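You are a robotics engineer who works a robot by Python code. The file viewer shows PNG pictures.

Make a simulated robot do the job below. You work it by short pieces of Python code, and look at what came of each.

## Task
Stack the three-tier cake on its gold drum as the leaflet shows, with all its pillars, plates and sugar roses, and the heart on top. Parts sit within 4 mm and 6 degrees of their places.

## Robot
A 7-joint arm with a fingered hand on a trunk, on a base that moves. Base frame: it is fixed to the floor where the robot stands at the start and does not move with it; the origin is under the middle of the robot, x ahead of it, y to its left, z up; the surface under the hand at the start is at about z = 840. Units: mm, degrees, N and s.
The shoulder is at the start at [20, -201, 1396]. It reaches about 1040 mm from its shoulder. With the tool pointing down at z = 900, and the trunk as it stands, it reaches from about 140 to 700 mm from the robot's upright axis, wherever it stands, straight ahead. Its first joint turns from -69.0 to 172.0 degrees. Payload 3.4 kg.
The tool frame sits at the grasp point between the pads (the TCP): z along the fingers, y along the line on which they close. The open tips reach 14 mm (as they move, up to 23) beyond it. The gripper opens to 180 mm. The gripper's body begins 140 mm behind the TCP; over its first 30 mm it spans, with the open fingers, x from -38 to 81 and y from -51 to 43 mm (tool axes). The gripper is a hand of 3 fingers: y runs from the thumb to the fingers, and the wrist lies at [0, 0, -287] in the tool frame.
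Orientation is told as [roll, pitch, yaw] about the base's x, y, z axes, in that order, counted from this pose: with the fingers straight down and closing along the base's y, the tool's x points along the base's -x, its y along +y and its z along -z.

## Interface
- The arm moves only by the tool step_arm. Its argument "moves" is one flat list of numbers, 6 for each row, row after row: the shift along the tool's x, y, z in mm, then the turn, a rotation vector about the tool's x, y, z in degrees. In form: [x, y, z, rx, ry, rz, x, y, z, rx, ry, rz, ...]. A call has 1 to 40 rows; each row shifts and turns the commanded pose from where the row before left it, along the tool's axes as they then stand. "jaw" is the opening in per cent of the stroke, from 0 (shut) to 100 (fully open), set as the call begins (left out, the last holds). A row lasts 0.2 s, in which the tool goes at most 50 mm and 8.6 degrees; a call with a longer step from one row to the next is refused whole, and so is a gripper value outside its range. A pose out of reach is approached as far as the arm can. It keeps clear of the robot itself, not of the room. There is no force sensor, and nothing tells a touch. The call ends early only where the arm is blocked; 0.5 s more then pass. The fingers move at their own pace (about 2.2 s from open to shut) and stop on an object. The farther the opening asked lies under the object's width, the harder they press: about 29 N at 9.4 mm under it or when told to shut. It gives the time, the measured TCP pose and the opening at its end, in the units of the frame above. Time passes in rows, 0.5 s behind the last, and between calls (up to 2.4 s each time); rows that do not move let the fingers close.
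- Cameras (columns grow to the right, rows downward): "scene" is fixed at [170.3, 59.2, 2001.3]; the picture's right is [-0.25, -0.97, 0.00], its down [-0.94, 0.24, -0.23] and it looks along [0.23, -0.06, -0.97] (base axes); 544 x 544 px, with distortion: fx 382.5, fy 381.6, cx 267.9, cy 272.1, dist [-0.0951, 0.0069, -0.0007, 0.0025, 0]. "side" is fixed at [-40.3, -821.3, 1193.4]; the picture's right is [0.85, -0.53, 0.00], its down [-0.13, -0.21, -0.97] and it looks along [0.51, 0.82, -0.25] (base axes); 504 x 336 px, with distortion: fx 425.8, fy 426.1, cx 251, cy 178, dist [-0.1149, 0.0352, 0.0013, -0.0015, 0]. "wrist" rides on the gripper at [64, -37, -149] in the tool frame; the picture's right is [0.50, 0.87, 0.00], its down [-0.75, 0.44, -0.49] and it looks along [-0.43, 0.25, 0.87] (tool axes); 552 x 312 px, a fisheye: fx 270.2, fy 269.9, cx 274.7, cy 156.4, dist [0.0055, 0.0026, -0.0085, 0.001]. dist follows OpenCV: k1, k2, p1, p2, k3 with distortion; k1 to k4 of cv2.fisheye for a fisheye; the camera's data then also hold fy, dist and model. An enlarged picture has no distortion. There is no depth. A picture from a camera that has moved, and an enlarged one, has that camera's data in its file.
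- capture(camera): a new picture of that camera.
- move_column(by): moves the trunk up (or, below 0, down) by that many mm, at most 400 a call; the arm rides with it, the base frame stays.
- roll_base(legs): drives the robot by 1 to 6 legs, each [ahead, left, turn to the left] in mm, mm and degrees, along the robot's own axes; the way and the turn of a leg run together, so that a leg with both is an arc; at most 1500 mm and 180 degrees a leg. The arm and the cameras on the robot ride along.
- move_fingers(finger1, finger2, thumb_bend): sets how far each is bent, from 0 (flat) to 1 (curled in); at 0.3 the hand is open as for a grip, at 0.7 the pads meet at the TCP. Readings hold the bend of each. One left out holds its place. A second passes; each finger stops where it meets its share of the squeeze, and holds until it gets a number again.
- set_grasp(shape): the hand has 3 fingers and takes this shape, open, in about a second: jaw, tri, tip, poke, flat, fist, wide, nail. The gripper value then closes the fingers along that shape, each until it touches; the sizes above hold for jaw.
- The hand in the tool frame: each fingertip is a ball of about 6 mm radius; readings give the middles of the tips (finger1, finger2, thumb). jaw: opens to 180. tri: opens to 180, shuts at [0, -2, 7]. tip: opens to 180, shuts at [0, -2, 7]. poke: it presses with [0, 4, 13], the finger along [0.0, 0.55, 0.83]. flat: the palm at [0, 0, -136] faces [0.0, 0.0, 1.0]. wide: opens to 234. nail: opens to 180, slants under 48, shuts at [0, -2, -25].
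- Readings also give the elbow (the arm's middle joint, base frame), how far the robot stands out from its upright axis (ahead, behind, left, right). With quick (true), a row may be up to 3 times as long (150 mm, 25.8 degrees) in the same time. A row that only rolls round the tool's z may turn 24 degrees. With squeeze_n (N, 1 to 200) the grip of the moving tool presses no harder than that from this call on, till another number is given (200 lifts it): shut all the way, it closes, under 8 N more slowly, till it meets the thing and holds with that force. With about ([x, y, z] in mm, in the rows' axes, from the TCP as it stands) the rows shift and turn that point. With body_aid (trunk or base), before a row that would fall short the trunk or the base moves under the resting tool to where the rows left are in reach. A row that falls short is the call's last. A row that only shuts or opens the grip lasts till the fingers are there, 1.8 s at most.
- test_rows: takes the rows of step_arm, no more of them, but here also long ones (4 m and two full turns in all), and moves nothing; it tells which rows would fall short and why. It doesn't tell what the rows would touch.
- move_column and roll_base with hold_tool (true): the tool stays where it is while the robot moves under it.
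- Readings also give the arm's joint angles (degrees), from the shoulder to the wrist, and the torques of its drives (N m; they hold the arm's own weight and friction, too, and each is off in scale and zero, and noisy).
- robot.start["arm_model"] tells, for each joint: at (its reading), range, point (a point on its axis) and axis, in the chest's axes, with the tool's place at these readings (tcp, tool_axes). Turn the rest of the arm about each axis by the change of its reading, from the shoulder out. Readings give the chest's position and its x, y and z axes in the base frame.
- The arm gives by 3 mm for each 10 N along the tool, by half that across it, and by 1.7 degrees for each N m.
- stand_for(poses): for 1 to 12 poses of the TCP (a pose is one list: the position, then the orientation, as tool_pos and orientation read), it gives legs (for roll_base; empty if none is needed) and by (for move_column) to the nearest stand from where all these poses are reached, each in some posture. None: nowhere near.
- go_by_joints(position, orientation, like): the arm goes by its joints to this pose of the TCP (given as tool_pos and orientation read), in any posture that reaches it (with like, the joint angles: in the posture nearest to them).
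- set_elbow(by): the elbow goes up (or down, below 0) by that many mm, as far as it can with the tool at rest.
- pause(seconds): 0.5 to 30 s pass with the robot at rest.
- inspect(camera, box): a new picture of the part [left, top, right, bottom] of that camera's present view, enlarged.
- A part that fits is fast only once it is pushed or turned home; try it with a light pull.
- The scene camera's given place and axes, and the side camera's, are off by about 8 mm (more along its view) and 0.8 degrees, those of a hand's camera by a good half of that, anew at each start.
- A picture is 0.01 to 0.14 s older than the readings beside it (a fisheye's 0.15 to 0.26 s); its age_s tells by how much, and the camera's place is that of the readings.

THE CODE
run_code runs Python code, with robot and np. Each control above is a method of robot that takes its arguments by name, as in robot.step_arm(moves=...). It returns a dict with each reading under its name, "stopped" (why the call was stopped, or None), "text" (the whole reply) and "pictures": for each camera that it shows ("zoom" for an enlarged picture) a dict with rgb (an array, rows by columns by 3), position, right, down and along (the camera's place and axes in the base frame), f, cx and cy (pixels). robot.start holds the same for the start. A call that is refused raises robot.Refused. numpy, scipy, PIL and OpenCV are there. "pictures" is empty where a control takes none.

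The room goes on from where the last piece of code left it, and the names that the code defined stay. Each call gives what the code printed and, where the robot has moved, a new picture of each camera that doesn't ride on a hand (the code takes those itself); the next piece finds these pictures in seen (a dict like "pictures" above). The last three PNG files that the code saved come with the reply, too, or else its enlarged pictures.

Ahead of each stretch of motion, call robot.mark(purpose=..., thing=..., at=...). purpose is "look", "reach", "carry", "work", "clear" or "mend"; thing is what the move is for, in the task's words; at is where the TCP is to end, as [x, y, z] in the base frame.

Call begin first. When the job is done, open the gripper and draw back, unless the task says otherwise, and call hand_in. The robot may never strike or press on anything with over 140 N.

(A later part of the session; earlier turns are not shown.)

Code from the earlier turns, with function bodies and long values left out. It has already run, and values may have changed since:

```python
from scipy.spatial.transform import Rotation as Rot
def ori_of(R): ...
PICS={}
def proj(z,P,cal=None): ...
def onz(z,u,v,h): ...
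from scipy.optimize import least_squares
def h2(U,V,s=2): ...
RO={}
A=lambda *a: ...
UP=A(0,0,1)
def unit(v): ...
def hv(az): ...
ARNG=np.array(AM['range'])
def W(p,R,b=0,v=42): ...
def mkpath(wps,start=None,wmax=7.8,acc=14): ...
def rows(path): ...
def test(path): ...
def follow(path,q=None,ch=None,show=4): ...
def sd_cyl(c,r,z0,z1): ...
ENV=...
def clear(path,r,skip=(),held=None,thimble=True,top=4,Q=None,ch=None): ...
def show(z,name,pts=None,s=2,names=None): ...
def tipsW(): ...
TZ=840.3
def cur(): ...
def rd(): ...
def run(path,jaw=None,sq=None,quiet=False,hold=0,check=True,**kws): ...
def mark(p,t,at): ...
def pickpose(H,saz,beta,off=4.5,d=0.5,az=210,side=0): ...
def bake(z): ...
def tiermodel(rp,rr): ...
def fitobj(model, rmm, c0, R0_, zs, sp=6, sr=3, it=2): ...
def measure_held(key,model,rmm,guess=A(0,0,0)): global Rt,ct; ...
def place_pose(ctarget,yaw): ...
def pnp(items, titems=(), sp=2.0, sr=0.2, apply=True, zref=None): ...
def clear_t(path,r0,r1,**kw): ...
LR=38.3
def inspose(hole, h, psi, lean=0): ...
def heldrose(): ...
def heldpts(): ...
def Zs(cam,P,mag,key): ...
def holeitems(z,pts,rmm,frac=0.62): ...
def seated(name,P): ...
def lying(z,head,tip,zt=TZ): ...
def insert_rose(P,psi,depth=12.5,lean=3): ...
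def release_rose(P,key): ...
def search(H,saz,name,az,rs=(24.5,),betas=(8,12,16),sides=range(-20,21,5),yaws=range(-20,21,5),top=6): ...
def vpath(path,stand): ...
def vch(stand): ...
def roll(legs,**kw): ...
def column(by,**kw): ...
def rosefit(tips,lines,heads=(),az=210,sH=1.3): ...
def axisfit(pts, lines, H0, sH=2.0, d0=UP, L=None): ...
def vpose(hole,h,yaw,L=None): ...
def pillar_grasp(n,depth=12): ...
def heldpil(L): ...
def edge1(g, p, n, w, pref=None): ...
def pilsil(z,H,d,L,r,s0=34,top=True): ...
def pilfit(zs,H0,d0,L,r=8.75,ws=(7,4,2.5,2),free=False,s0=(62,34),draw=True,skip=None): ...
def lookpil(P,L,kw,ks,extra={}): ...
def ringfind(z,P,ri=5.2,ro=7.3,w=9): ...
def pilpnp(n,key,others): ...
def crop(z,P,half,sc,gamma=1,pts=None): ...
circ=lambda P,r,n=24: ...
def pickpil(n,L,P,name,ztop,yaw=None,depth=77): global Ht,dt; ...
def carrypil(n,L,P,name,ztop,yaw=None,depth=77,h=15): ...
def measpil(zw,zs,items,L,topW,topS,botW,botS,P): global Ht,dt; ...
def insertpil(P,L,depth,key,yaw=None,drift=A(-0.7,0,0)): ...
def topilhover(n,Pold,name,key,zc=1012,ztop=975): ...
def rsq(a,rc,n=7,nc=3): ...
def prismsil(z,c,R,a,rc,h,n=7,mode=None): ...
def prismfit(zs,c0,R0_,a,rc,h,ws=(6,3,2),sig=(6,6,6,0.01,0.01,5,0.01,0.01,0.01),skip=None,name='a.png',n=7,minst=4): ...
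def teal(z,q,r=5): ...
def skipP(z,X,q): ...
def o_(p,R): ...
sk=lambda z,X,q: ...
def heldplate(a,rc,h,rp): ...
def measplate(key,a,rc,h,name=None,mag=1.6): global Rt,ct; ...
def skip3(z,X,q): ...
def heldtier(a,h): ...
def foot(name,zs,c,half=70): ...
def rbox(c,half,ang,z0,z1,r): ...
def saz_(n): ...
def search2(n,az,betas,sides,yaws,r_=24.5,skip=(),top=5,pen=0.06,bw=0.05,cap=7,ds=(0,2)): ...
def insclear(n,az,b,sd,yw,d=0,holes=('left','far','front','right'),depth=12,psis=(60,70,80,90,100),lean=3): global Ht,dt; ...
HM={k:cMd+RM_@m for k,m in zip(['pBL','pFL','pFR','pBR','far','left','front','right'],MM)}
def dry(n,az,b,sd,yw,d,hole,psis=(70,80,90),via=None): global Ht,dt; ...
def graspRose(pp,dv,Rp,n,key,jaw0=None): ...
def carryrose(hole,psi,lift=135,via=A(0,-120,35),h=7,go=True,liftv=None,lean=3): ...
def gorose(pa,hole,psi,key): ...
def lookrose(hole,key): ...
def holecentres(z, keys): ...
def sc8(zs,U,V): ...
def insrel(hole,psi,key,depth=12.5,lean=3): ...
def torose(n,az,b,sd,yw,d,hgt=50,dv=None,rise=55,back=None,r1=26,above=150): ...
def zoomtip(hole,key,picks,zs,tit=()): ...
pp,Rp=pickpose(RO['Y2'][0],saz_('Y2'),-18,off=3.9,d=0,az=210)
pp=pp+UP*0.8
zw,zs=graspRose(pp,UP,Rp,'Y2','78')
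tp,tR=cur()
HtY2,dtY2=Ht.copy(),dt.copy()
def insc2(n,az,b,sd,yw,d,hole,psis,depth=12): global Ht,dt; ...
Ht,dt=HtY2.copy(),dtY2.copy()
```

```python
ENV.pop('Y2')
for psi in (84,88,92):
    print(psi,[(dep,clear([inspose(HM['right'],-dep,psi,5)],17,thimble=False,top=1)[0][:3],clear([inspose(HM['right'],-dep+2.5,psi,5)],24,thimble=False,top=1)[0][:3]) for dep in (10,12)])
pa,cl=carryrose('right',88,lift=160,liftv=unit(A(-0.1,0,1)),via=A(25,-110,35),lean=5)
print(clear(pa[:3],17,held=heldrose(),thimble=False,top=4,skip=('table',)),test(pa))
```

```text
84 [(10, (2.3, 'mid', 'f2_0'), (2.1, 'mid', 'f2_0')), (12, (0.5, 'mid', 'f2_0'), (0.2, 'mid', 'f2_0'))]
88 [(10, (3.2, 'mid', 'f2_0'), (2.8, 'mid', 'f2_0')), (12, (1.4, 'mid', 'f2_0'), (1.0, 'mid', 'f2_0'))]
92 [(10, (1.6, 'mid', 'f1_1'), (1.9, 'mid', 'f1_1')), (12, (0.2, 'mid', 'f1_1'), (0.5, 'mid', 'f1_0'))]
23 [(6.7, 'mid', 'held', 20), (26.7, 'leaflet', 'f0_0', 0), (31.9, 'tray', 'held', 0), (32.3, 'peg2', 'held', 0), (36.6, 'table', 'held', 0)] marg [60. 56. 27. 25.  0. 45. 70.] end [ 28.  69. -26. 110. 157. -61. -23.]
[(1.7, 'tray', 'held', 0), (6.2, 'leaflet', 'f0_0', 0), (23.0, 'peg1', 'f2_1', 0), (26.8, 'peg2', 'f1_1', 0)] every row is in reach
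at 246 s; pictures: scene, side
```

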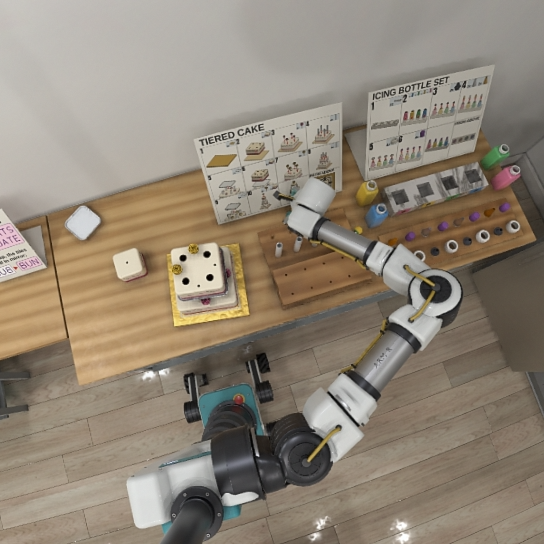

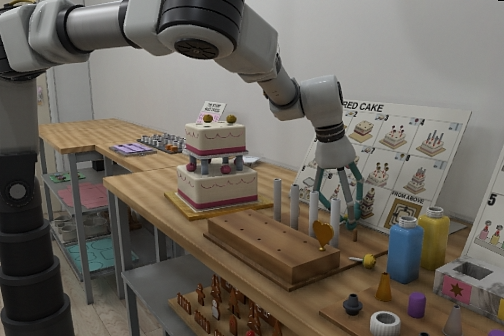

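```python
Q=follow(pa,show=2)
print(robot.test_rows(moves=rows(pa))['text'])
for psi in (80,84):
    pa_,cl_=carryrose('right',psi,lift=160,liftv=unit(A(-0.1,0,1)),via=A(0,-90,45),lean=7);Q=follow(pa_,show=5)
```

```text
0 [ 617. -174.  860.] [ 101.   64. -120.  102.   77.  -53.  102.] elb [ 205. -300. 1257.] 
2 [ 614. -174.  895.] [ 102.   66. -115.  104.   78.  -59.  100.] elb [ 193. -306. 1261.] 
4 [ 606. -174.  969.] [ 107.   68. -110.  107.   82.  -68.   98.] elb [ 177. -313. 1276.] 
6 [ 586. -153. 1030.] [ 110.   76. -104.  113.   88.  -67.   89.] elb [ 129. -333. 1274.] 
8 [ 565. -127. 1049.] [ 108.   84. -101.  118.   96.  -58.   74.] elb [  82. -346. 1259.] 
10 [ 545. -100. 1066.] [107.  89. -99. 119. 111. -50.  54.] elb [  48. -351. 1249.] 
12 [ 525.  -74. 1083.] [105.  91. -98. 116. 131. -48.  29.] elb [  34. -352. 1245.] 
14 [ 505.  -47. 1100.] [104.  90. -99. 110. 151. -52.   3.] elb [  40. -352. 1245.] 
16 [ 485.  -17. 1115.] [ 91.  87. -90. 104. 164. -59. -18.] elb [  62. -350. 1243.] ERR 13 3
18 [ 465.   35. 1119.] [ 47.  81. -45. 105. 164. -62. -25.] elb [  85. -343. 1199.] ERR 19 4
20 [ 452.   92. 1111.] [ 33.  72. -30. 110. 161. -60. -23.] elb [ 101. -329. 1145.] 
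22 [ 450.  103. 1091.] [ 28.  69. -26. 110. 157. -61. -23.] elb [ 102. -321. 1119.] 
every row is in reach
fingertips at the last pose, as now bent (base frame): [[448.0, 110.0, 1106.0], [462.0, 109.0, 1083.0], [435.0, 109.0, 1082.0]]
22 [(6.7, 'mid', 'held', 19), (26.4, 'leaflet', 'f0_0', 0), (31.4, 'tray', 'held', 0), (32.2, 'peg2', 'held', 0), (36.1, 'table', 'held', 0)] marg [60. 51. 27. 19.  0. 45. 70.] end [ 26.  77. -28. 117. 162. -48. -27.]
0 [ 617. -174.  860.] [ 101.   64. -120.  102.   77.  -53.  102.] elb [ 205. -300. 1257.] 
5 [ 597. -166. 1007.] [ 109.   71. -107.  110.   85.  -70.   96.] elb [ 158. -322. 1280.] 
10 [ 532.  -88. 1073.] [108.  91. -99. 125. 104. -49.  61.] elb [  32. -353. 1245.] 
15 [ 469.   -7. 1120.] [ 110.   95. -105.  119.  154.  -46.   -2.] elb [   8. -353. 1235.] 
20 [ 450.  104. 1100.] [ 29.  78. -31. 117. 164. -48. -27.] elb [  78. -340. 1170.] 
21 [ 450.  104. 1091.] [ 26.  77. -28. 117. 162. -48. -27.] elb [  77. -338. 1161.] 
23 [(6.7, 'mid', 'held', 20), (25.5, 'leaflet', 'f0_0', 0), (29.8, 'tray', 'held', 0), (32.0, 'peg2', 'held', 0), (34.5, 'table', 'held', 0)] marg [60. 53. 27. 21.  0. 45. 70.] end [ 31.  74. -32. 113. 161. -53. -25.]
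0 [ 617. -174.  860.] [ 101.   64. -120.  102.   77.  -53.  102.] elb [ 205. -300. 1257.] 
5 [ 599. -169. 1001.] [ 109.   70. -107.  109.   84.  -70.   96.] elb [ 163. -320. 1280.] 
10 [ 537.  -94. 1069.] [108.  90. -99. 123. 104. -51.  62.] elb [  43. -352. 1248.] 
15 [ 477.  -20. 1115.] [ 108.   94. -102.  117.  151.  -48.    3.] elb [  16. -353. 1239.] 
20 [ 450.   96. 1111.] [ 37.  78. -36. 114. 164. -53. -25.] elb [  88. -339. 1176.] 
22 [ 450.  104. 1091.] [ 31.  74. -32. 113. 161. -53. -25.] elb [  92. -333. 1152.]
at 246 s; pictures: scene, side
```

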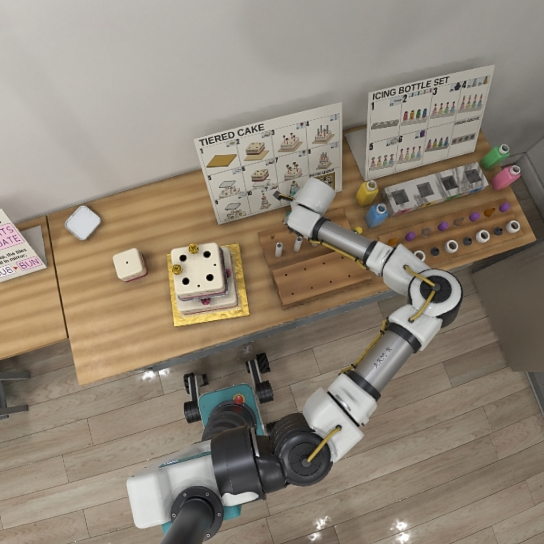

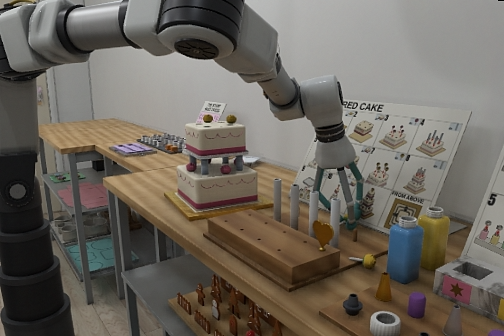

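```python
psiR=87;leanR=6
tp,tR=cur();p1,R1=inspose(HM['right'],8,psiR,leanR);lv=unit(A(-0.1,0,1))
pa=mkpath([W(tp+lv*35,tR,10,20),W(tp+lv*160,tR,55,42),W(p1+A(15,-75,38),R1,35,36),W(p1+A(0,0,20),R1,16,26),W(p1,R1,0,10)])
Q=np.array(follow(pa,show=0));print(len(pa),clear(pa[2:],17,held=heldrose(),thimble=False,Q=Q[2:],top=6))
k=len(pa)-6
mark('carry','sugar rose',inspose(HM['right'],-11,psiR,leanR)[0])
r=run(pa,hold=1)
if r: zw,zs=lookrose('right','79')
```

```text
26 [(7.7, 'mid', 'held', 23), (26.3, 'leaflet', 'f0_0', 0), (31.2, 'tray', 'held', 0), (32.2, 'peg2', 'held', 0), (35.9, 'table', 'held', 0), (38.5, 'peg1', 'f2_1', 0)]
t 252.2 stopped None pos [448.2, 103.3, 1090.7] ori [87.4, 57.8, -5.1] open 22.2 q [ 22.  66. -17. 113. 151. -60. -17.] elb [  93. -313. 1096.]
  read-plan [-1.46 -0.23 -1.38] rot [ 0.08 -0.11  0.1 ] tips [[13.9, 8.6, 6.6], [-12.7, 8.3, 7.3], [-0.1, -15.0, 5.4]]
at 252 s; pictures: scene, side, a.png, b.png
```

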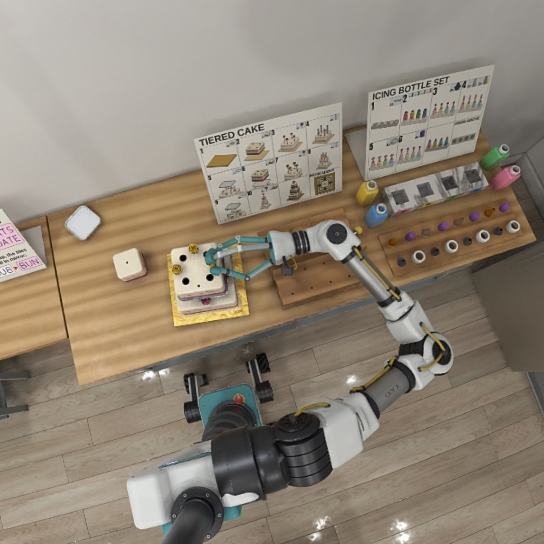

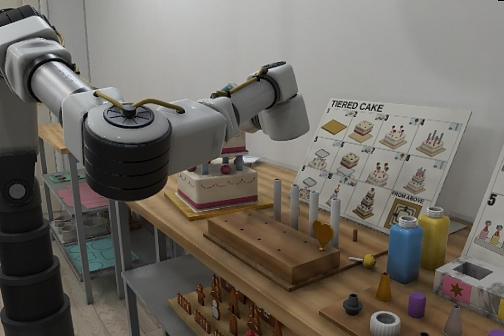

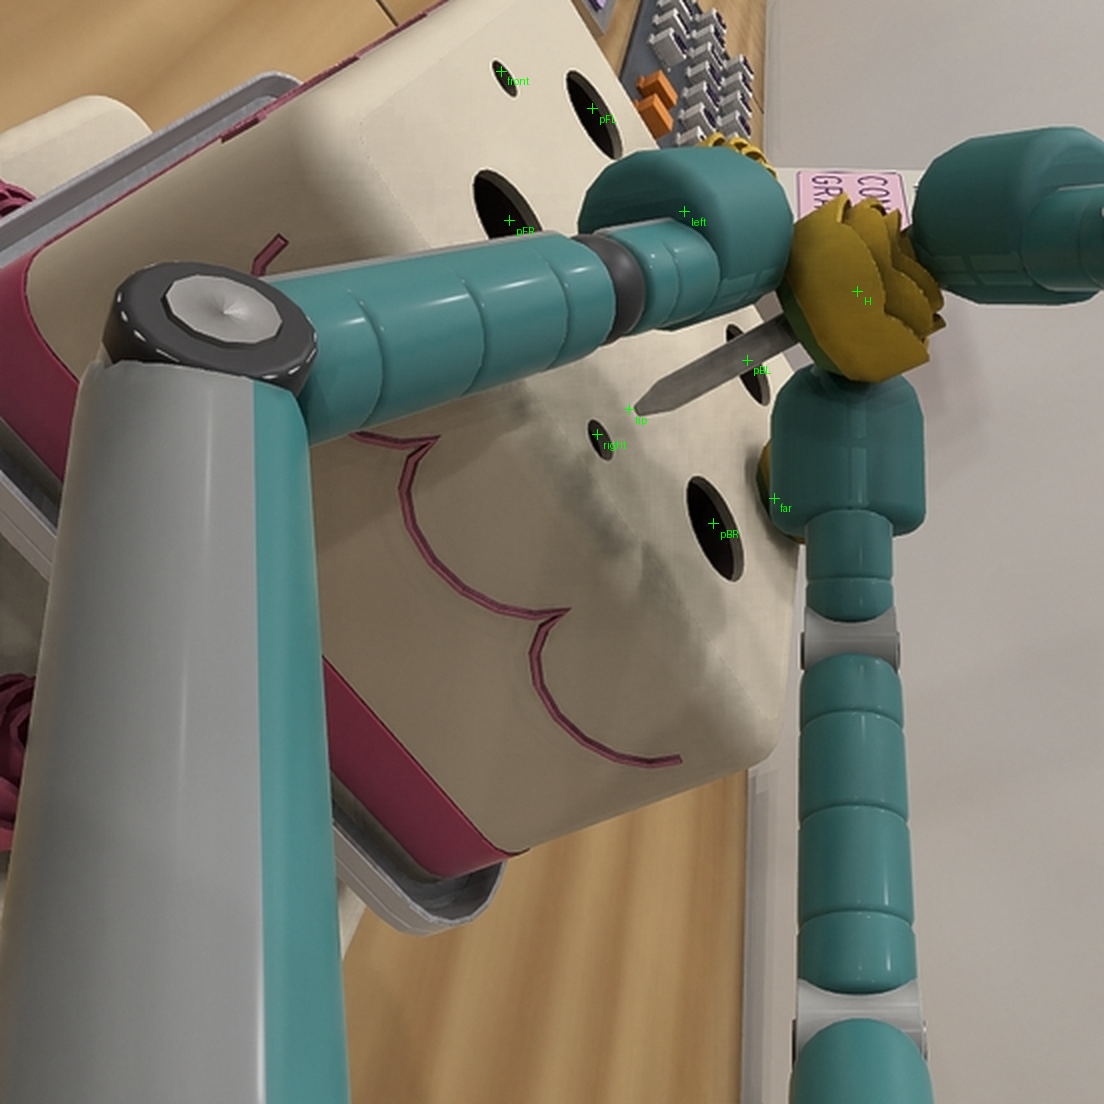

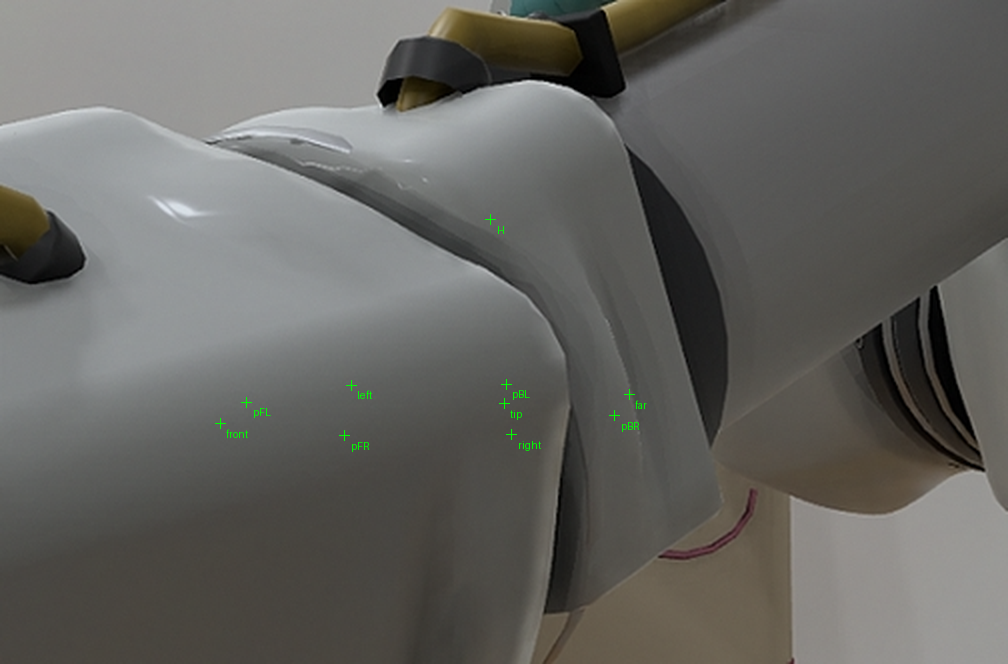

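```python
P=HM['right']
pnp([(zw,HM[k],*h2(U,V)) for k,U,V in [('pBR',715.5,528.5),('right',600.5,440),('front',505,78.5),('pFL',594,114.5),('pBL',747.5,365)]],sp=3,sr=0.25)
zz=Zs('wrist',P+A(0,0,16),6,'w79z');show(zz,'a.png',{**heldpts(),'hole':P})
zc=Zs('scene',P+A(0,0,16),6,'c79');c_=crop(zc,P+A(0,0,25),90,5,0.8,[((0,255,0),[heldpts()['H'],heldpts()['tip'],P]),((255,0,0),circ(heldpts()['H'],13)+circ(P,3.2,8))]);c_.save('b.png')
print(heldpts()['tip']-P,heldpts()['H']-P)
```

```text
pnp fix [-1.4  -0.54  0.39  0.1  -0.1   0.01] res px [0.  0.1 0.2 0.3 0.2] pose [ 446.66  103.   1091.18]
[-2.89 -0.42  7.11] [-2.81  3.46 45.21]
at 252 s; pictures: a.png, b.png
```

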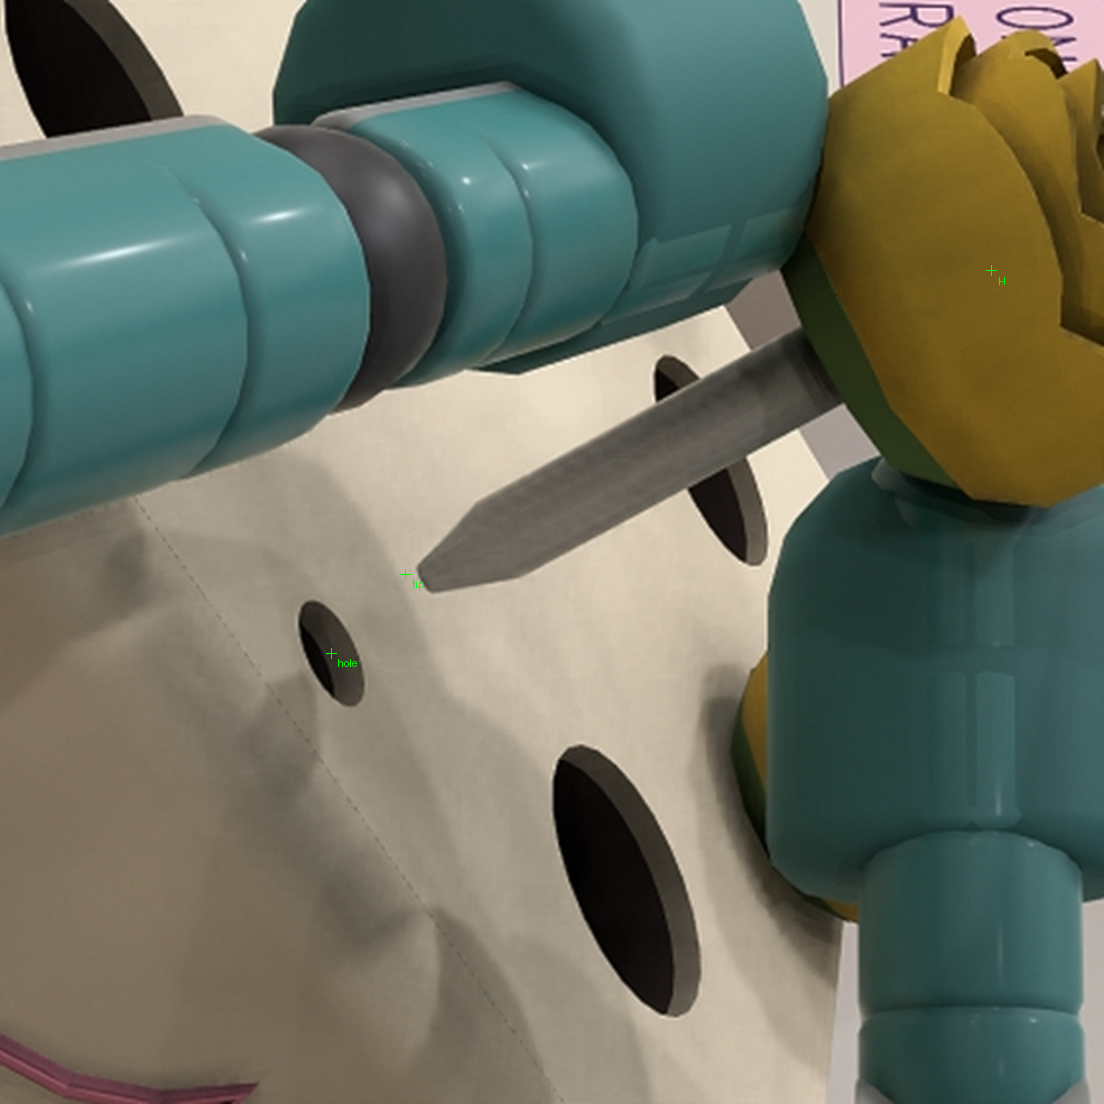

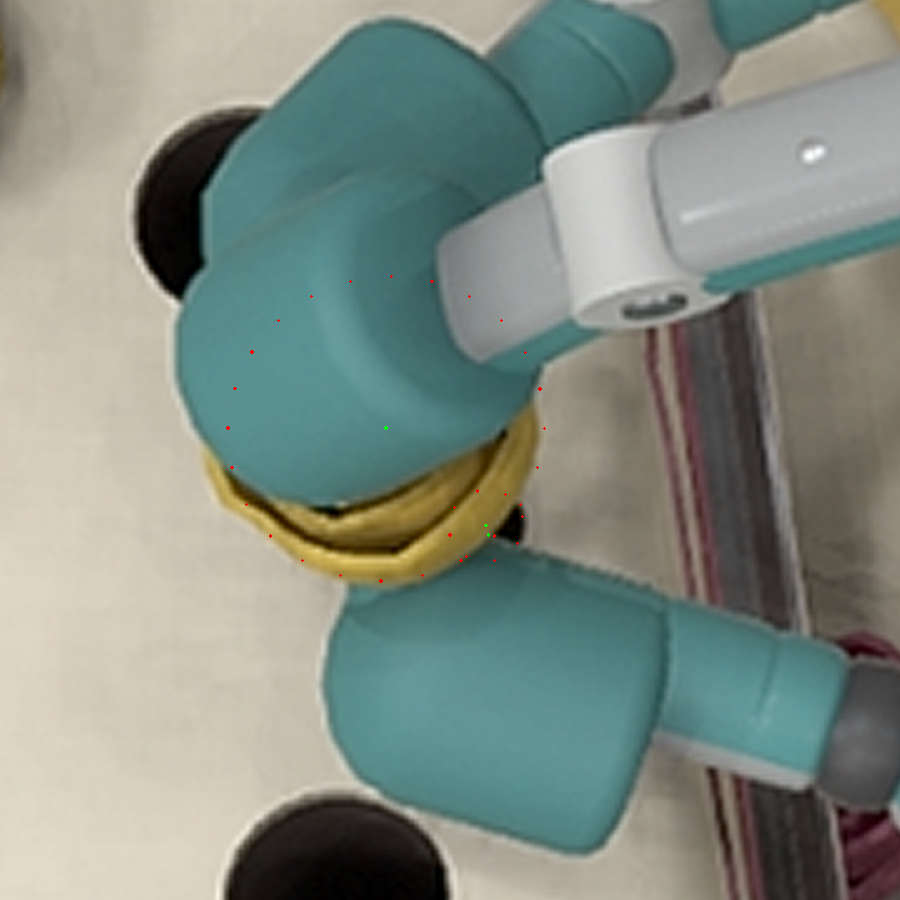

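```python
tp,tR=cur();cc=proj(zc,P+A(0,0,25))
hs=cc+(np.array([373.,421.])+.5)/5-90-.5+0*np.array([0,0])
def res(x):
    H=Ht+x[:3];d=unit(dt+x[3]*A(-dt[1],dt[0],0)/100+x[4]*UP/100);o=list((proj(zz,tp+tR@(H+LR*d))-h2(426,578))/1.0)
    a=proj(zz,tp+tR@H);b=proj(zz,tp+tR@(H+LR*d));t=unit(b-a);q=np.array(h2(822,366))-a;o.append((q[0]*t[1]-q[1]*t[0])/0.7)
    o+=list((proj(zc,tp+tR@(H-2.5*d))-hs)/np.array([1.0,3.0]));return np.r_[o,x[:3]/1.2,x[3]/3,x[4]/1.7]
s=least_squares(res,np.zeros(5));x=s.x;print(x,np.round(s.fun,1))
Ht=Ht+x[:3];dt=unit(dt+x[3]*A(-dt[1],dt[0],0)/100+x[4]*UP/100);print(Ht,dt,heldpts()['tip']-P)
print([(dep,clear([inspose(P,-dep,psiR,leanR)],16,thimble=False,top=1)[0][:3],clear([inspose(P,-dep+2.5,psiR,leanR)],24,thimble=False,top=1)[0][:3]) for dep in (10,11,12)])
insert_rose(P,psiR,10.5,leanR)
zw=Zs('wrist',P+A(0,0,12),6,'w80');show(zw,'a.png',{**heldpts(),'hole':P})
```

```text
[ 0.37  0.71  0.47 -1.44 -0.04] [-0.1 -0.   0.   0.1 -0.2  0.3  0.6  0.4 -0.5 -0. ]
[2.12 2.17 6.2 ] [-0.85 -0.52 -0.08] [-1.92  0.    7.8 ]
[(10, (3.3, 'mid', 'f1_0'), (2.7, 'mid', 'f2_0')), (11, (2.4, 'mid', 'f1_0'), (1.8, 'mid', 'f2_0')), (12, (1.5, 'mid', 'f1_0'), (0.9, 'mid', 'f2_0'))]
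clear [(3.0, 'mid', 'f1_0', 0), (36.3, 'yB', 'f1_0', 0)] turn 1.0168788981412347
t 253.7 stopped None pos [450.7, 101.4, 1073.5] ori [86.8, 58.5, -5.5] open 22.2 q [ 19.  63. -15. 112. 147. -62. -15.] elb [  91. -306. 1080.]
  read-plan [ 1.53 -1.37  0.59] rot [-0.24 -0.21  0.24] tips [[13.9, 8.6, 6.6], [-12.7, 8.3, 7.3], [-0.1, -15.0, 5.4]]
at 254 s; pictures: scene, side, a.png
```

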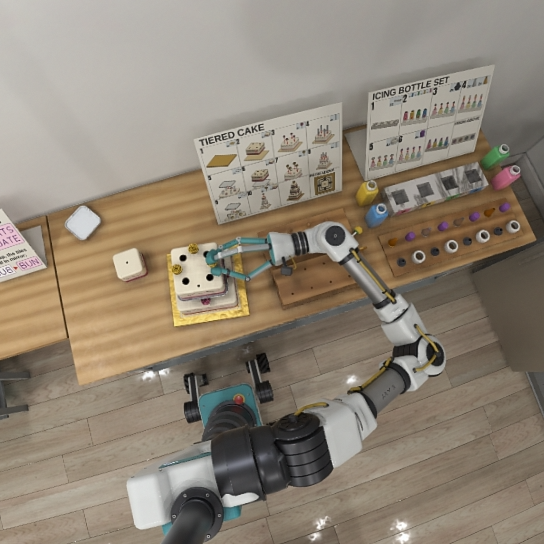

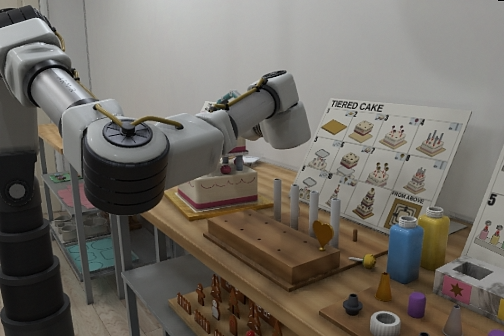

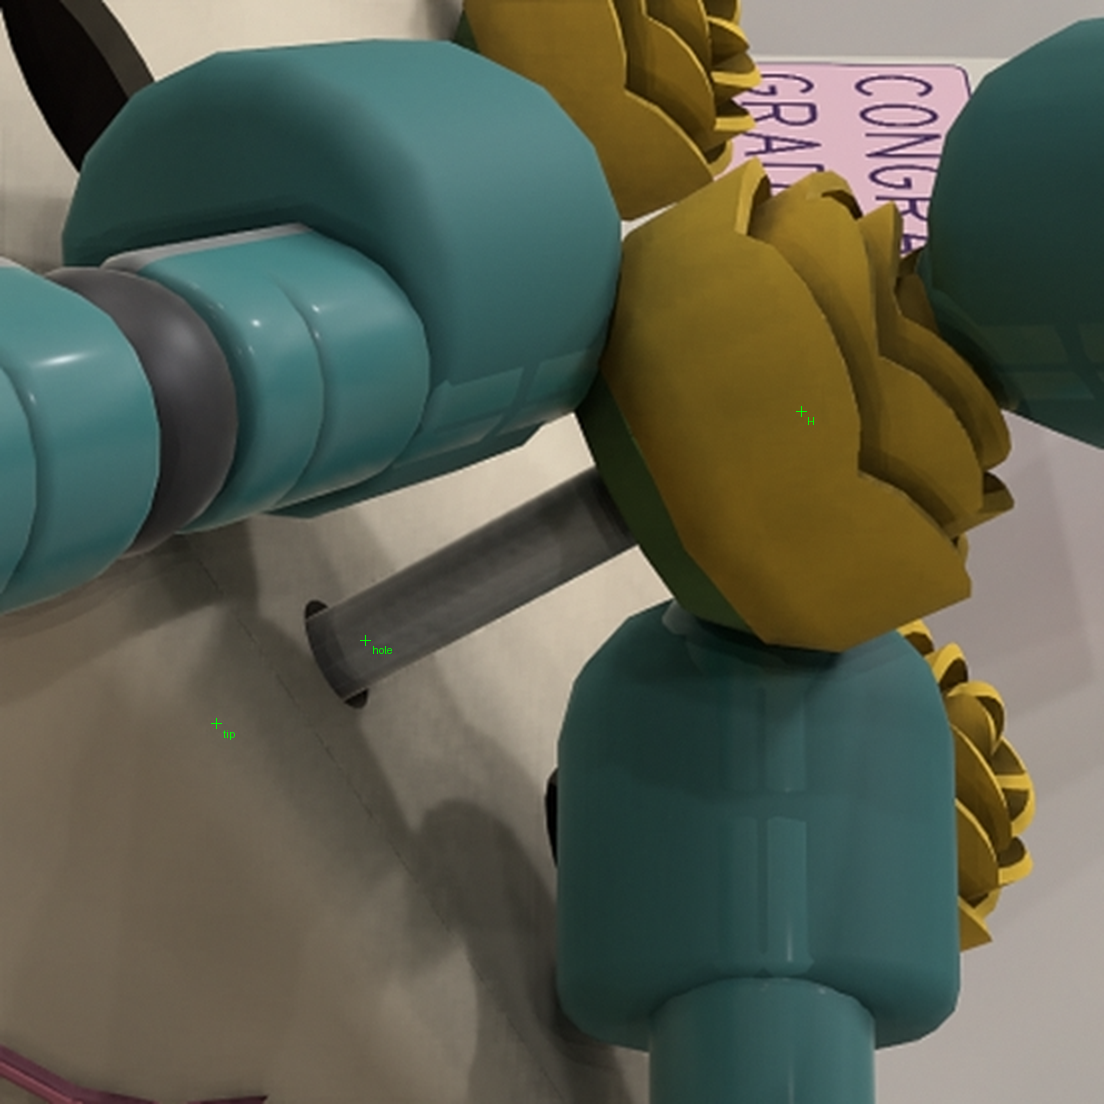

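```python
tp,tR=cur();mark('clear','sugar rose',tp+A(0,0,0.6))
r=run(mkpath([W(tp+A(0,0,0.6),tR,0,1.5)]),jaw=39/2.34,check=False,hold=3)
zw=Zs('wrist',P+A(0,0,10),3.5,'w81');show(zw,'a.png',{'seat':P+A(0,0,10.5),'hole':P})
print({k:v-P for k,v in tipsW().items()})
```

```text
t 255.4 stopped None pos [449.4, 102.0, 1074.0] ori [86.7, 58.5, -5.7] open 37.5 q [ 19.  63. -15. 112. 147. -62. -15.] elb [  90. -307. 1078.]
  read-plan [-0.27 -0.79  0.38] rot [-0.15 -0.09 -0.  ] tips [[22.2, 12.9, 6.6], [-22.7, 13.0, 7.3], [0.0, -25.4, 7.1]]
{'t0': array([-0.49,  5.08, 51.1 ]), 't1': array([22.96,  3.49, 12.83]), 't2': array([-21.6 ,   5.5 ,  12.19])}
at 255 s; pictures: scene, side, a.png
```

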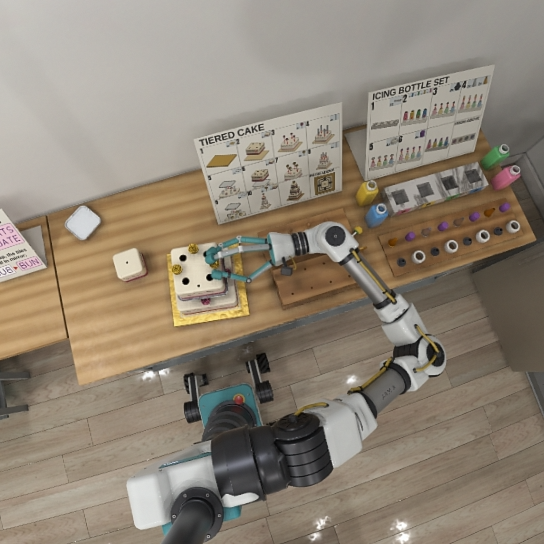

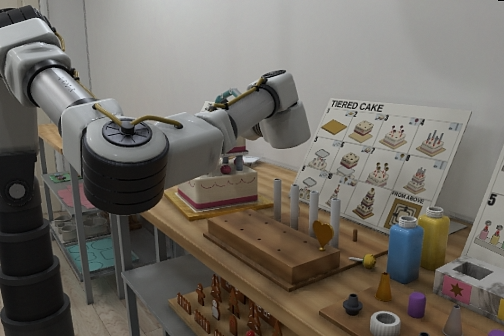

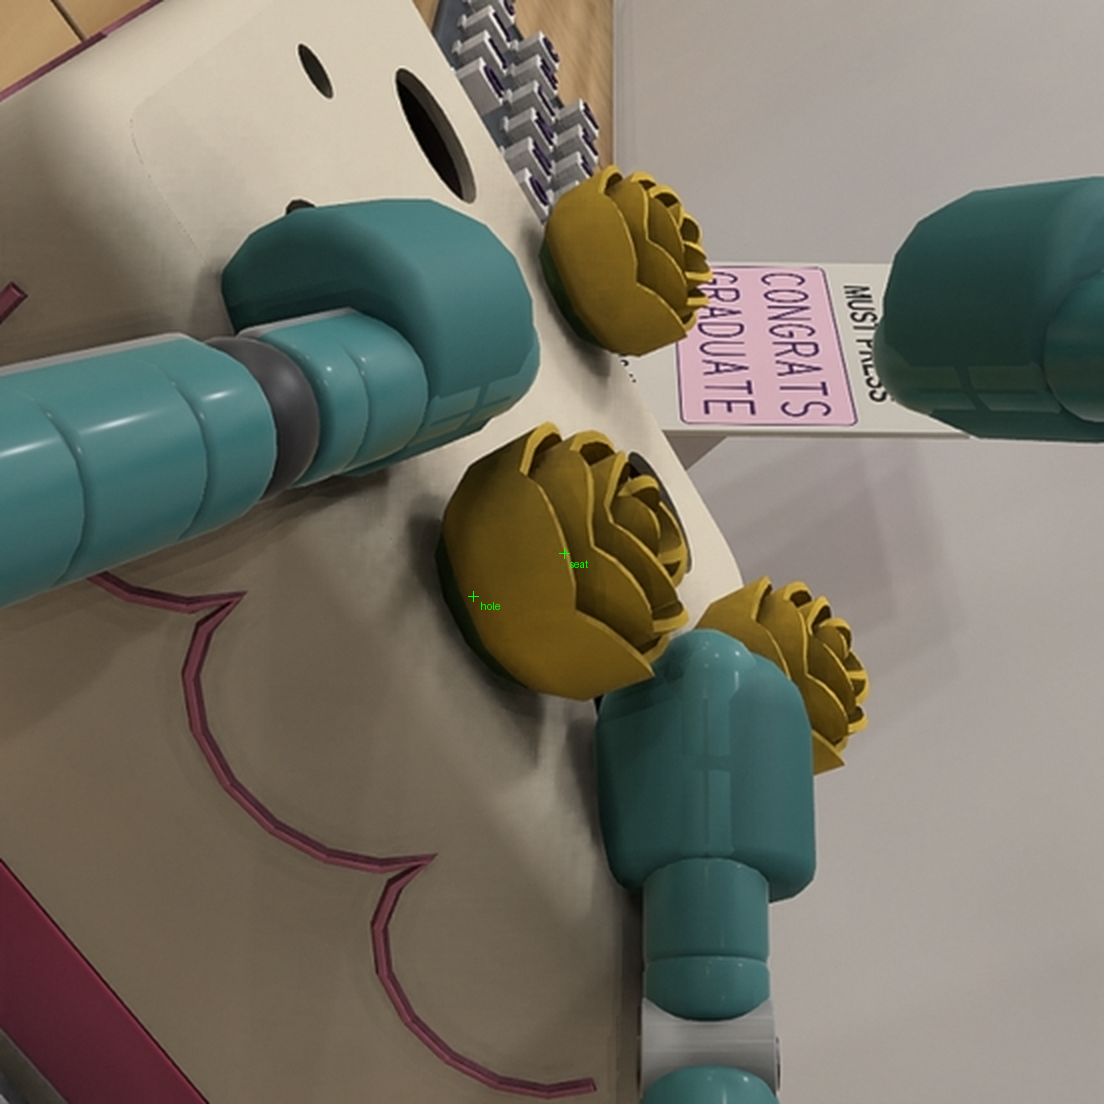

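```python
seated('yR',HM['right'])
zc=PICS['c63'];w=PICS['w66']
print([np.round(onz(zc,*h2(U,V),TZ+1),1) for U,V in [(580,262),(608,350),(628,360),(725,335)]],onz(zc,*h2(741,143),947.5))
print([np.round(onz(w,*h2(U,V),TZ+1),1) for U,V in [(680,0),(748,125),(770,134),(910,100),(935,70)]])
print('blue top from wrist',[np.round(onz(w,*h2(U,V),930),1) for U,V in [(672,290),(683,490),(720,517),(890,505),(938,460),(951,240),(915,208),(700,252)]],onz(w,*h2(795,372),947.5))
zc=Zs('scene',RO['Y3'][0],6,'c81');show(zc,'a.png',{'H':RO['Y3'][0],'t':RO['Y3'][0]+LR*RO['Y3'][1]})
zs=Zs('side',RO['Y3'][0],6,'s81');show(zs,'b.png',{'H':RO['Y3'][0],'t':RO['Y3'][0]+LR*RO['Y3'][1]})
```

```text
[array([ 617.9, -383.1,  841.3]), array([ 585.4, -382.2,  841.3]), array([ 580.3, -387.5,  841.3]), array([ 580.5, -421.7,  841.3])] [ 602.2  -403.33  947.5 ]
[array([ 610.3, -367.6,  841.3]), array([ 582.3, -384.1,  841.3]), array([ 579.4, -389.5,  841.3]), array([ 580.1, -421.4,  841.3]), array([ 584.6, -426.3,  841.3])]
blue top from wrist [array([ 537., -386.,  930.]), array([ 504.4, -386.8,  930. ]), array([ 499.3, -393.6,  930. ]), array([ 500.3, -422.5,  930. ]), array([ 507.2, -429.3,  930. ]), array([ 538.1, -428.2,  930. ]), array([ 542.9, -423. ,  930. ]), array([ 541.9, -390.9,  930. ])] [ 522.04 -408.31  947.5 ]
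at 255 s; pictures: a.png, b.png
```

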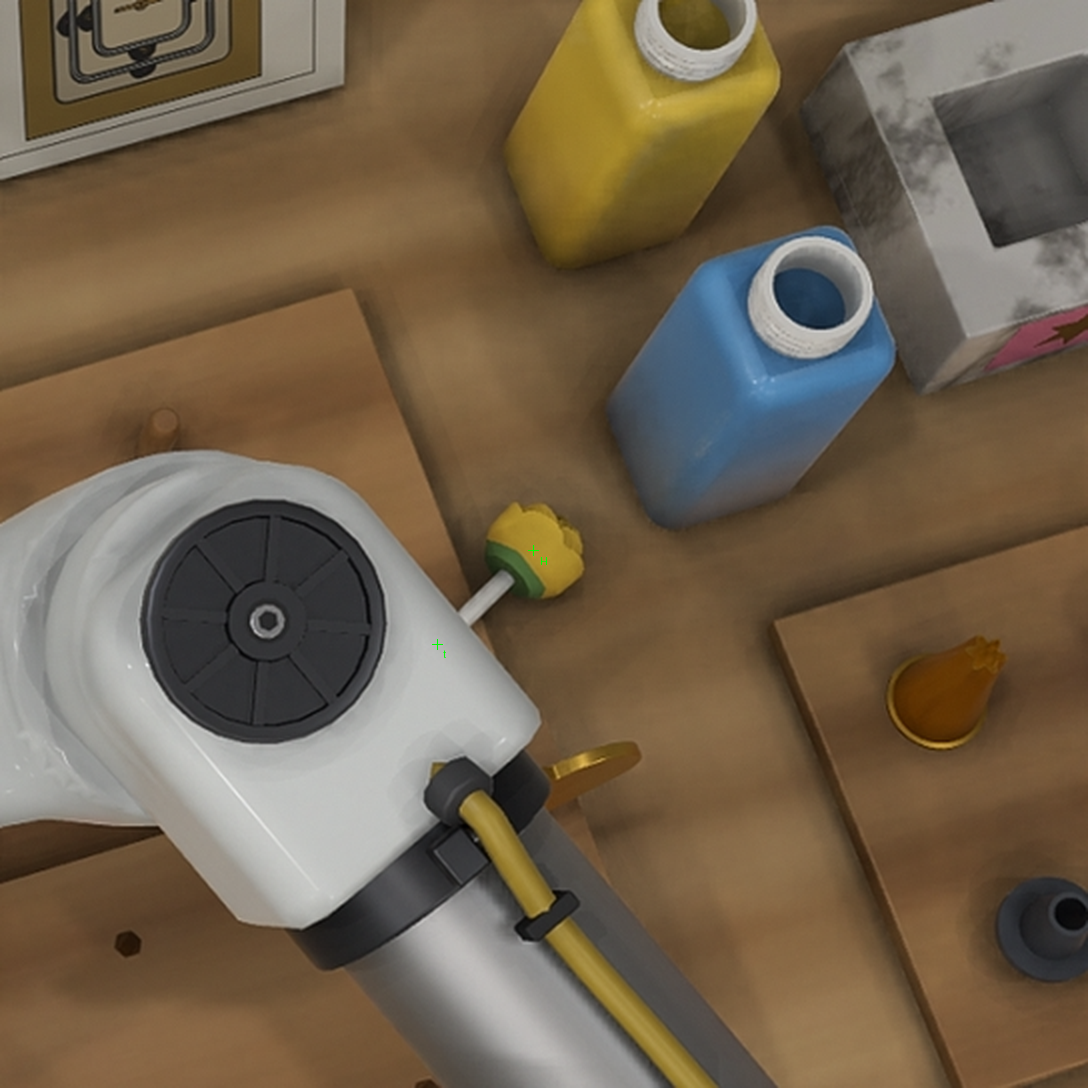

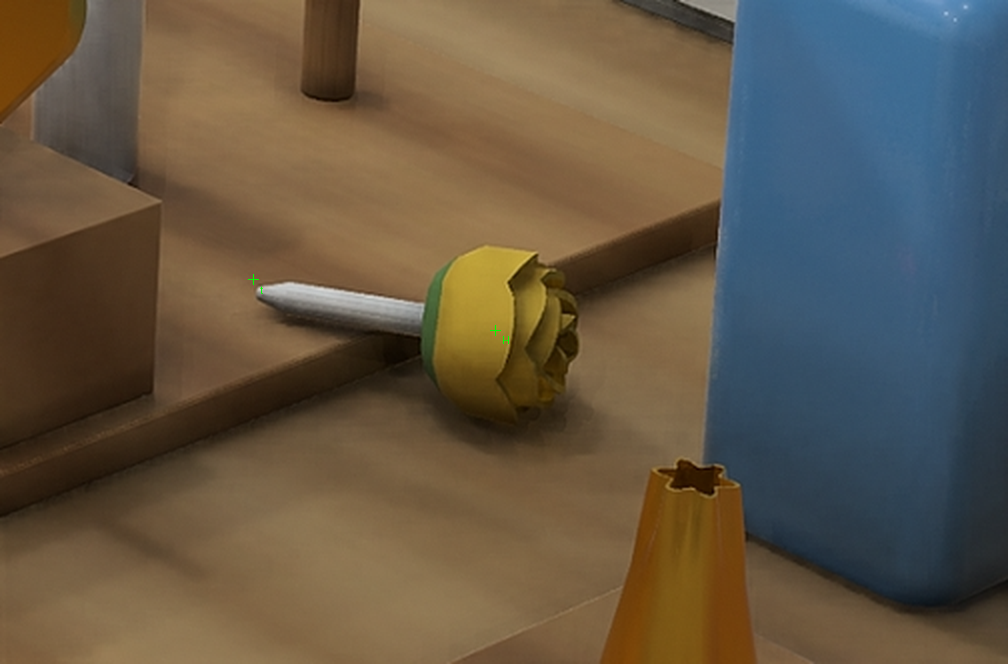

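```python
_b1=rbox((521.2,-407.7),A(21.7,21.7),1.5,TZ,936,6.5);_b3=rbox((601.3,-404.4),A(22,22),1.5,TZ,936,6.5);_b4=sd_cyl((602,-403.8),15,TZ,948)
ENV['yellowb']=lambda X:np.minimum(_b3(X),_b4(X))
RO['Y3']=(RO['Y3'][0],unit(hv(118.9)+A(0,0,-0.06)))
out=[]
for b in (8,11,14,17,20):
    for sd in (-25,-20,-15,-10,-5,0):
        for yw in (26,29,32,35,38):
            for d in (1,2.5):
                pp,Rp=pickpose(RO['Y3'][0],saz_('Y3')+yw,b,off=1.5,d=0,az=210,side=sd);pp=pp+UP*d
                cl=sorted(clear([(pp,Rp)],25,thimble=False,top=5,skip=('Y3',))+clear([(pp,Rp)],16,thimble=False,top=5,skip=('Y3',)))
                tb=min([c[0] for c in cl if c[1]=='table']+[9]);o=[c for c in cl if c[1]!='table']
                if tb<1: continue
                Ht=Rp.T@(RO['Y3'][0]-pp);dt=Rp.T@RO['Y3'][1]
                ci=clear([inspose(HM['front'],-11,75,4)],17,thimble=False,top=1)[0][0]
                out.append((round(min(o[0][0],6)+0.7*min(ci,4)-0.08*yw-0.2*d,2),b,sd,yw,d,round(np.degrees(np.arcsin(dt[2]))),tb,ci,[c[:3] for c in o[:3]]));break
for o in sorted(out,reverse=True)[:8]: print(o)
```

```text
(2.6, 17, -15, 35, 1, 26, 1.1, 4.2, [(2.8, 'blue', 'f0_1'), (3.5, 'yellowb', 'f0_2'), (5.5, 'blue', 'f0_1')])
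(2.58, 14, -5, 32, 1, 18, 2.1, 2.2, [(3.8, 'blue', 'f0_1'), (4.1, 'yellowb', 'f0_2'), (4.5, 'tray', 'f2_0')])
(2.57, 14, 0, 29, 1, 16, 2.0, 2.7, [(3.2, 'tray', 'f2_0'), (3.5, 'blue', 'f0_1'), (3.6, 'blue', 'f0_1')])
(2.5, 14, -10, 35, 1, 21, 2.1, 2.0, [(4.1, 'blue', 'f0_1'), (4.3, 'yellowb', 'f0_2'), (5.7, 'tray', 'f2_0')])
(2.5, 14, -15, 38, 1, 24, 2.2, 2.2, [(4.2, 'yellowb', 'f0_2'), (4.4, 'blue', 'f0_1'), (6.9, 'tray', 'f2_0')])
(2.46, 17, -20, 38, 1, 29, 1.3, 4.7, [(2.9, 'yellowb', 'f0_2'), (3.6, 'blue', 'f0_1'), (6.9, 'blue', 'f0_1')])
(2.14, 17, -10, 32, 1, 23, 1.0, 4.0, [(2.1, 'blue', 'f0_1'), (3.8, 'yellowb', 'f0_2'), (4.1, 'blue', 'f0_1')])
(1.82, 11, -10, 38, 1, 18, 3.3, -0.2, [(5.2, 'tray', 'f2_0'), (5.3, 'yellowb', 'f0_2'), (6.0, 'blue', 'f0_1')])
at 255 s; pictures: none, as the robot has not moved
```

```python
def torose(n,az,b,sd,yw,d,hgt=50,dv=None,rise=55,back=None,r1=26,above=150,off=None):
    tp,tR=cur();pp,Rp=pickpose(RO[n][0],saz_(n)+yw,b,off=3*max(0,1-abs(yw)/45) if off is None else off,d=0,az=az,side=sd);pp=pp+UP*d
    dv=unit(UP-Rp[:,2]) if dv is None else dv
    top=pp+dv*above;mid=A(top[0],top[1],tp[2]+rise-10) if back is None else back
    Rm=tR@Rot.from_rotvec(Rot.from_matrix(tR.T@Rp).as_rotvec()*0.75).as_matrix()
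    pa=mkpath([W(tp+A(0,-14,rise),tR,18,25),W(mid,Rm,70,42),W(top,Rp,40,42),W(pp+dv*hgt,Rp,0,25)])
    Q=np.array(follow(pa,show=0));cl=clear(pa[3:],r1,thimble=False,Q=Q[3:],top=5)
    print(len(pa),cl,'marg',np.round(np.minimum(Q-ARNG[:,0],ARNG[:,1]-Q).min(0)),'end',np.round(Q[-1]))
    print('  last',clear([(pp+dv*s,Rp) for s in range(0,hgt,4)],r1,thimble=False,skip=(n,),top=5))
    return pa,cl,pp,Rp,dv
for dv_ in (None,UP,unit(A(-0.05,0.2,1)),unit(A(0.05,0.25,1))):
    pa,cl,pp,Rp,dv=torose('Y3',210,14,-5,32,1,dv=dv_,rise=45,back=A(490,-220,1090),r1=25,off=1.5,above=140)
print(test(pa),ori_of(Rp));Q=follow(pa,show=3)
```

```text
25 [(3.9, 'blue', 'f0_0', 20), (13.8, 'yellowb', 'f0_1', 21), (33.8, 'W3', 'f2_1', 21), (34.0, 'Y3', 'f0_0', 21), (38.0, 'yR', 'f2_0', 0)] marg [  1.  21. 105.  27.  16.  28.  92.] end [-65. 126.  34.  58. 132. -80.  77.]
  last [(2.1, 'table', 'f0_0', 0), (2.8, 'yellowb', 'f0_2', 4), (4.5, 'blue', 'f0_0', 12), (5.9, 'tray', 'f2_0', 0), (26.4, 'W3', 'f2_2', 0)]
25 [(4.9, 'blue', 'f0_1', 21), (18.5, 'yellowb', 'f0_1', 21), (28.1, 'W3', 'f2_1', 21), (31.3, 'Y3', 'f0_0', 21), (38.0, 'yR', 'f2_0', 0)] marg [  3.  22. 105.  27.  16.  29.  90.] end [-63. 125.  34.  61. 131. -79.  78.]
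  last [(2.1, 'table', 'f0_0', 0), (4.1, 'yellowb', 'f0_2', 0), (4.9, 'blue', 'f0_1', 0), (5.9, 'tray', 'f2_0', 0), (26.4, 'W3', 'f2_2', 0)]
25 [(11.4, 'blue', 'f0_1', 21), (16.4, 'W3', 'f2_1', 20), (22.6, 'yellowb', 'f0_1', 21), (28.3, 'Y3', 'f0_0', 21), (37.1, 'block', 'f1_0', 21)] marg [  4.  23. 105.  27.  16.  31.  86.] end [-62. 124.  33.  64. 131. -78.  80.]
  last [(2.1, 'table', 'f0_0', 0), (4.1, 'yellowb', 'f0_2', 0), (4.9, 'blue', 'f0_1', 0), (5.9, 'tray', 'f2_0', 0), (18.3, 'W3', 'f2_1', 12)]
25 [(15.2, 'W3', 'f2_1', 20), (16.0, 'blue', 'f0_1', 21), (19.5, 'yellowb', 'f0_1', 21), (29.8, 'Y3', 'f0_0', 21), (38.0, 'yR', 'f2_0', 0)] marg [  3.  22. 105.  27.  16.  31.  87.] end [-63. 125.  34.  63. 131. -78.  80.]
  last [(2.1, 'table', 'f0_0', 0), (3.4, 'yellowb', 'f0_2', 4), (4.9, 'blue', 'f0_1', 0), (5.9, 'tray', 'f2_0', 0), (17.4, 'W3', 'f2_1', 12)]
every row is in reach [ -11.46   -9.51 -177.53]
0 [ 450.  103. 1074.] [ 18.  62. -13. 111. 147. -63. -15.] elb [  89. -302. 1072.] 
3 [ 452.   68. 1117.] [ 14.  66.  -3. 114. 147. -63.  -4.] elb [  71. -319. 1101.] 
6 [ 461.    0. 1110.] [ -8.  80.  18. 116. 146. -57.  14.] elb [  27. -347. 1186.] 
9 [ 470.  -68. 1104.] [-22.  81.  38. 117. 131. -63.  44.] elb [  12. -349. 1196.] 
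12 [ 479. -136. 1098.] [-24.  87.  42. 112. 123. -73.  65.] elb [  28. -352. 1234.] 
15 [ 488. -204. 1084.] [-26.  98.  38. 101. 122. -79.  78.] elb [  65. -344. 1302.] 
18 [ 499. -269. 1042.] [-37. 114.  34.  86. 125. -82.  84.] elb [ 135. -312. 1362.] 
21 [ 505. -323.  968.] [-55. 124.  34.  67. 130. -83.  84.] elb [ 217. -274. 1350.] 
24 [ 503. -338.  910.] [-63. 125.  34.  63. 131. -78.  80.] elb [ 232. -271. 1323.]
at 255 s; pictures: scene, side
```

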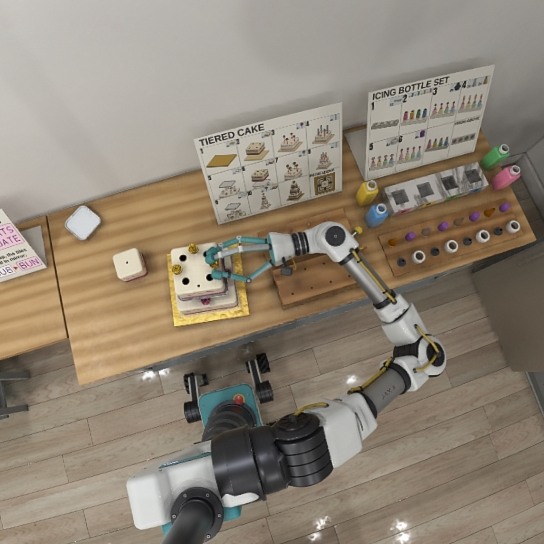

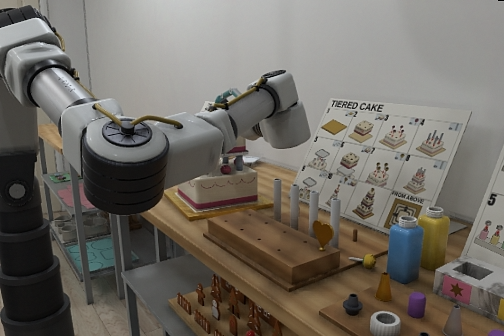

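```python
dv=unit(A(-0.02,0.2,1))
pa,cl,pp,Rp,dv=torose('Y3',210,14,-5,32,1,dv=dv,rise=45,back=A(490,-220,1090),r1=25,off=1.5,above=140)
tp,tR=cur();Rm=tR@Rot.from_rotvec(Rot.from_matrix(tR.T@Rp).as_rotvec()*0.6).as_matrix()
pa=mkpath([W(tp+A(0,-14,45),tR,18,25),W(A(485,-30,1105),Rm,0,42)])
Q=np.array(follow(pa,show=3));print(len(pa),clear(pa[2:],25,thimble=False,Q=Q[2:],top=4),Rm[:,2])
mark('reach','sugar rose',pp)
r=run(pa,jaw=38/2.34)
```

```text
25 [(12.2, 'blue', 'f0_1', 21), (16.8, 'W3', 'f2_1', 20), (21.4, 'yellowb', 'f0_1', 21), (28.9, 'Y3', 'f0_0', 21), (38.0, 'yR', 'f2_0', 0)] marg [  4.  22. 105.  27.  16.  31.  87.] end [-62. 125.  33.  64. 131. -78.  80.]
  last [(2.1, 'table', 'f0_0', 0), (4.1, 'yellowb', 'f0_2', 0), (4.9, 'blue', 'f0_1', 0), (5.9, 'tray', 'f2_0', 0), (18.6, 'W3', 'f2_1', 12)]
0 [ 450.  103. 1074.] [ 18.  62. -13. 111. 147. -63. -15.] elb [  89. -302. 1072.] 
3 [ 453.   79. 1118.] [ 15.  66.  -4. 115. 146. -61.  -2.] elb [  74. -318. 1100.] 
6 [ 463.   45. 1114.] [  4.  82.   4. 122. 144. -49.  19.] elb [  41. -347. 1193.] 
9 [ 472.   12. 1110.] [  2. 103.   2. 124. 149. -40.  36.] elb [  39. -341. 1335.] 
12 [ 482.  -20. 1106.] [ -4. 115.   8. 122. 144. -42.  62.] elb [  57. -312. 1411.] 
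14 [ 485.  -30. 1105.] [ -7. 117.  11. 121. 141. -45.  70.] elb [  66. -306. 1421.] 
15 [(25.1, 'yR', 'f2_0', 0), (38.9, 'mid', 'f1_1', 0), (52.5, 'yB', 'f1_0', 0), (93.0, 'yL', 'f1_0', 0)] [ 0.29  0.57 -0.77]
t 258.8 stopped None pos [485.9, -29.8, 1105.1] ori [-18.6, 35.5, -147.0] open 37.5 q [ 40.  74. -14. 126. 106. -80.  97.] elb [ 101. -336. 1176.]
  read-plan [0.9 0.2 0.1] rot [ 0.14  0.32 -0.15] tips [[22.2, 12.9, 6.6], [-22.7, 13.0, 7.3], [0.0, -25.4, 7.1]]
at 259 s; pictures: scene, side
```

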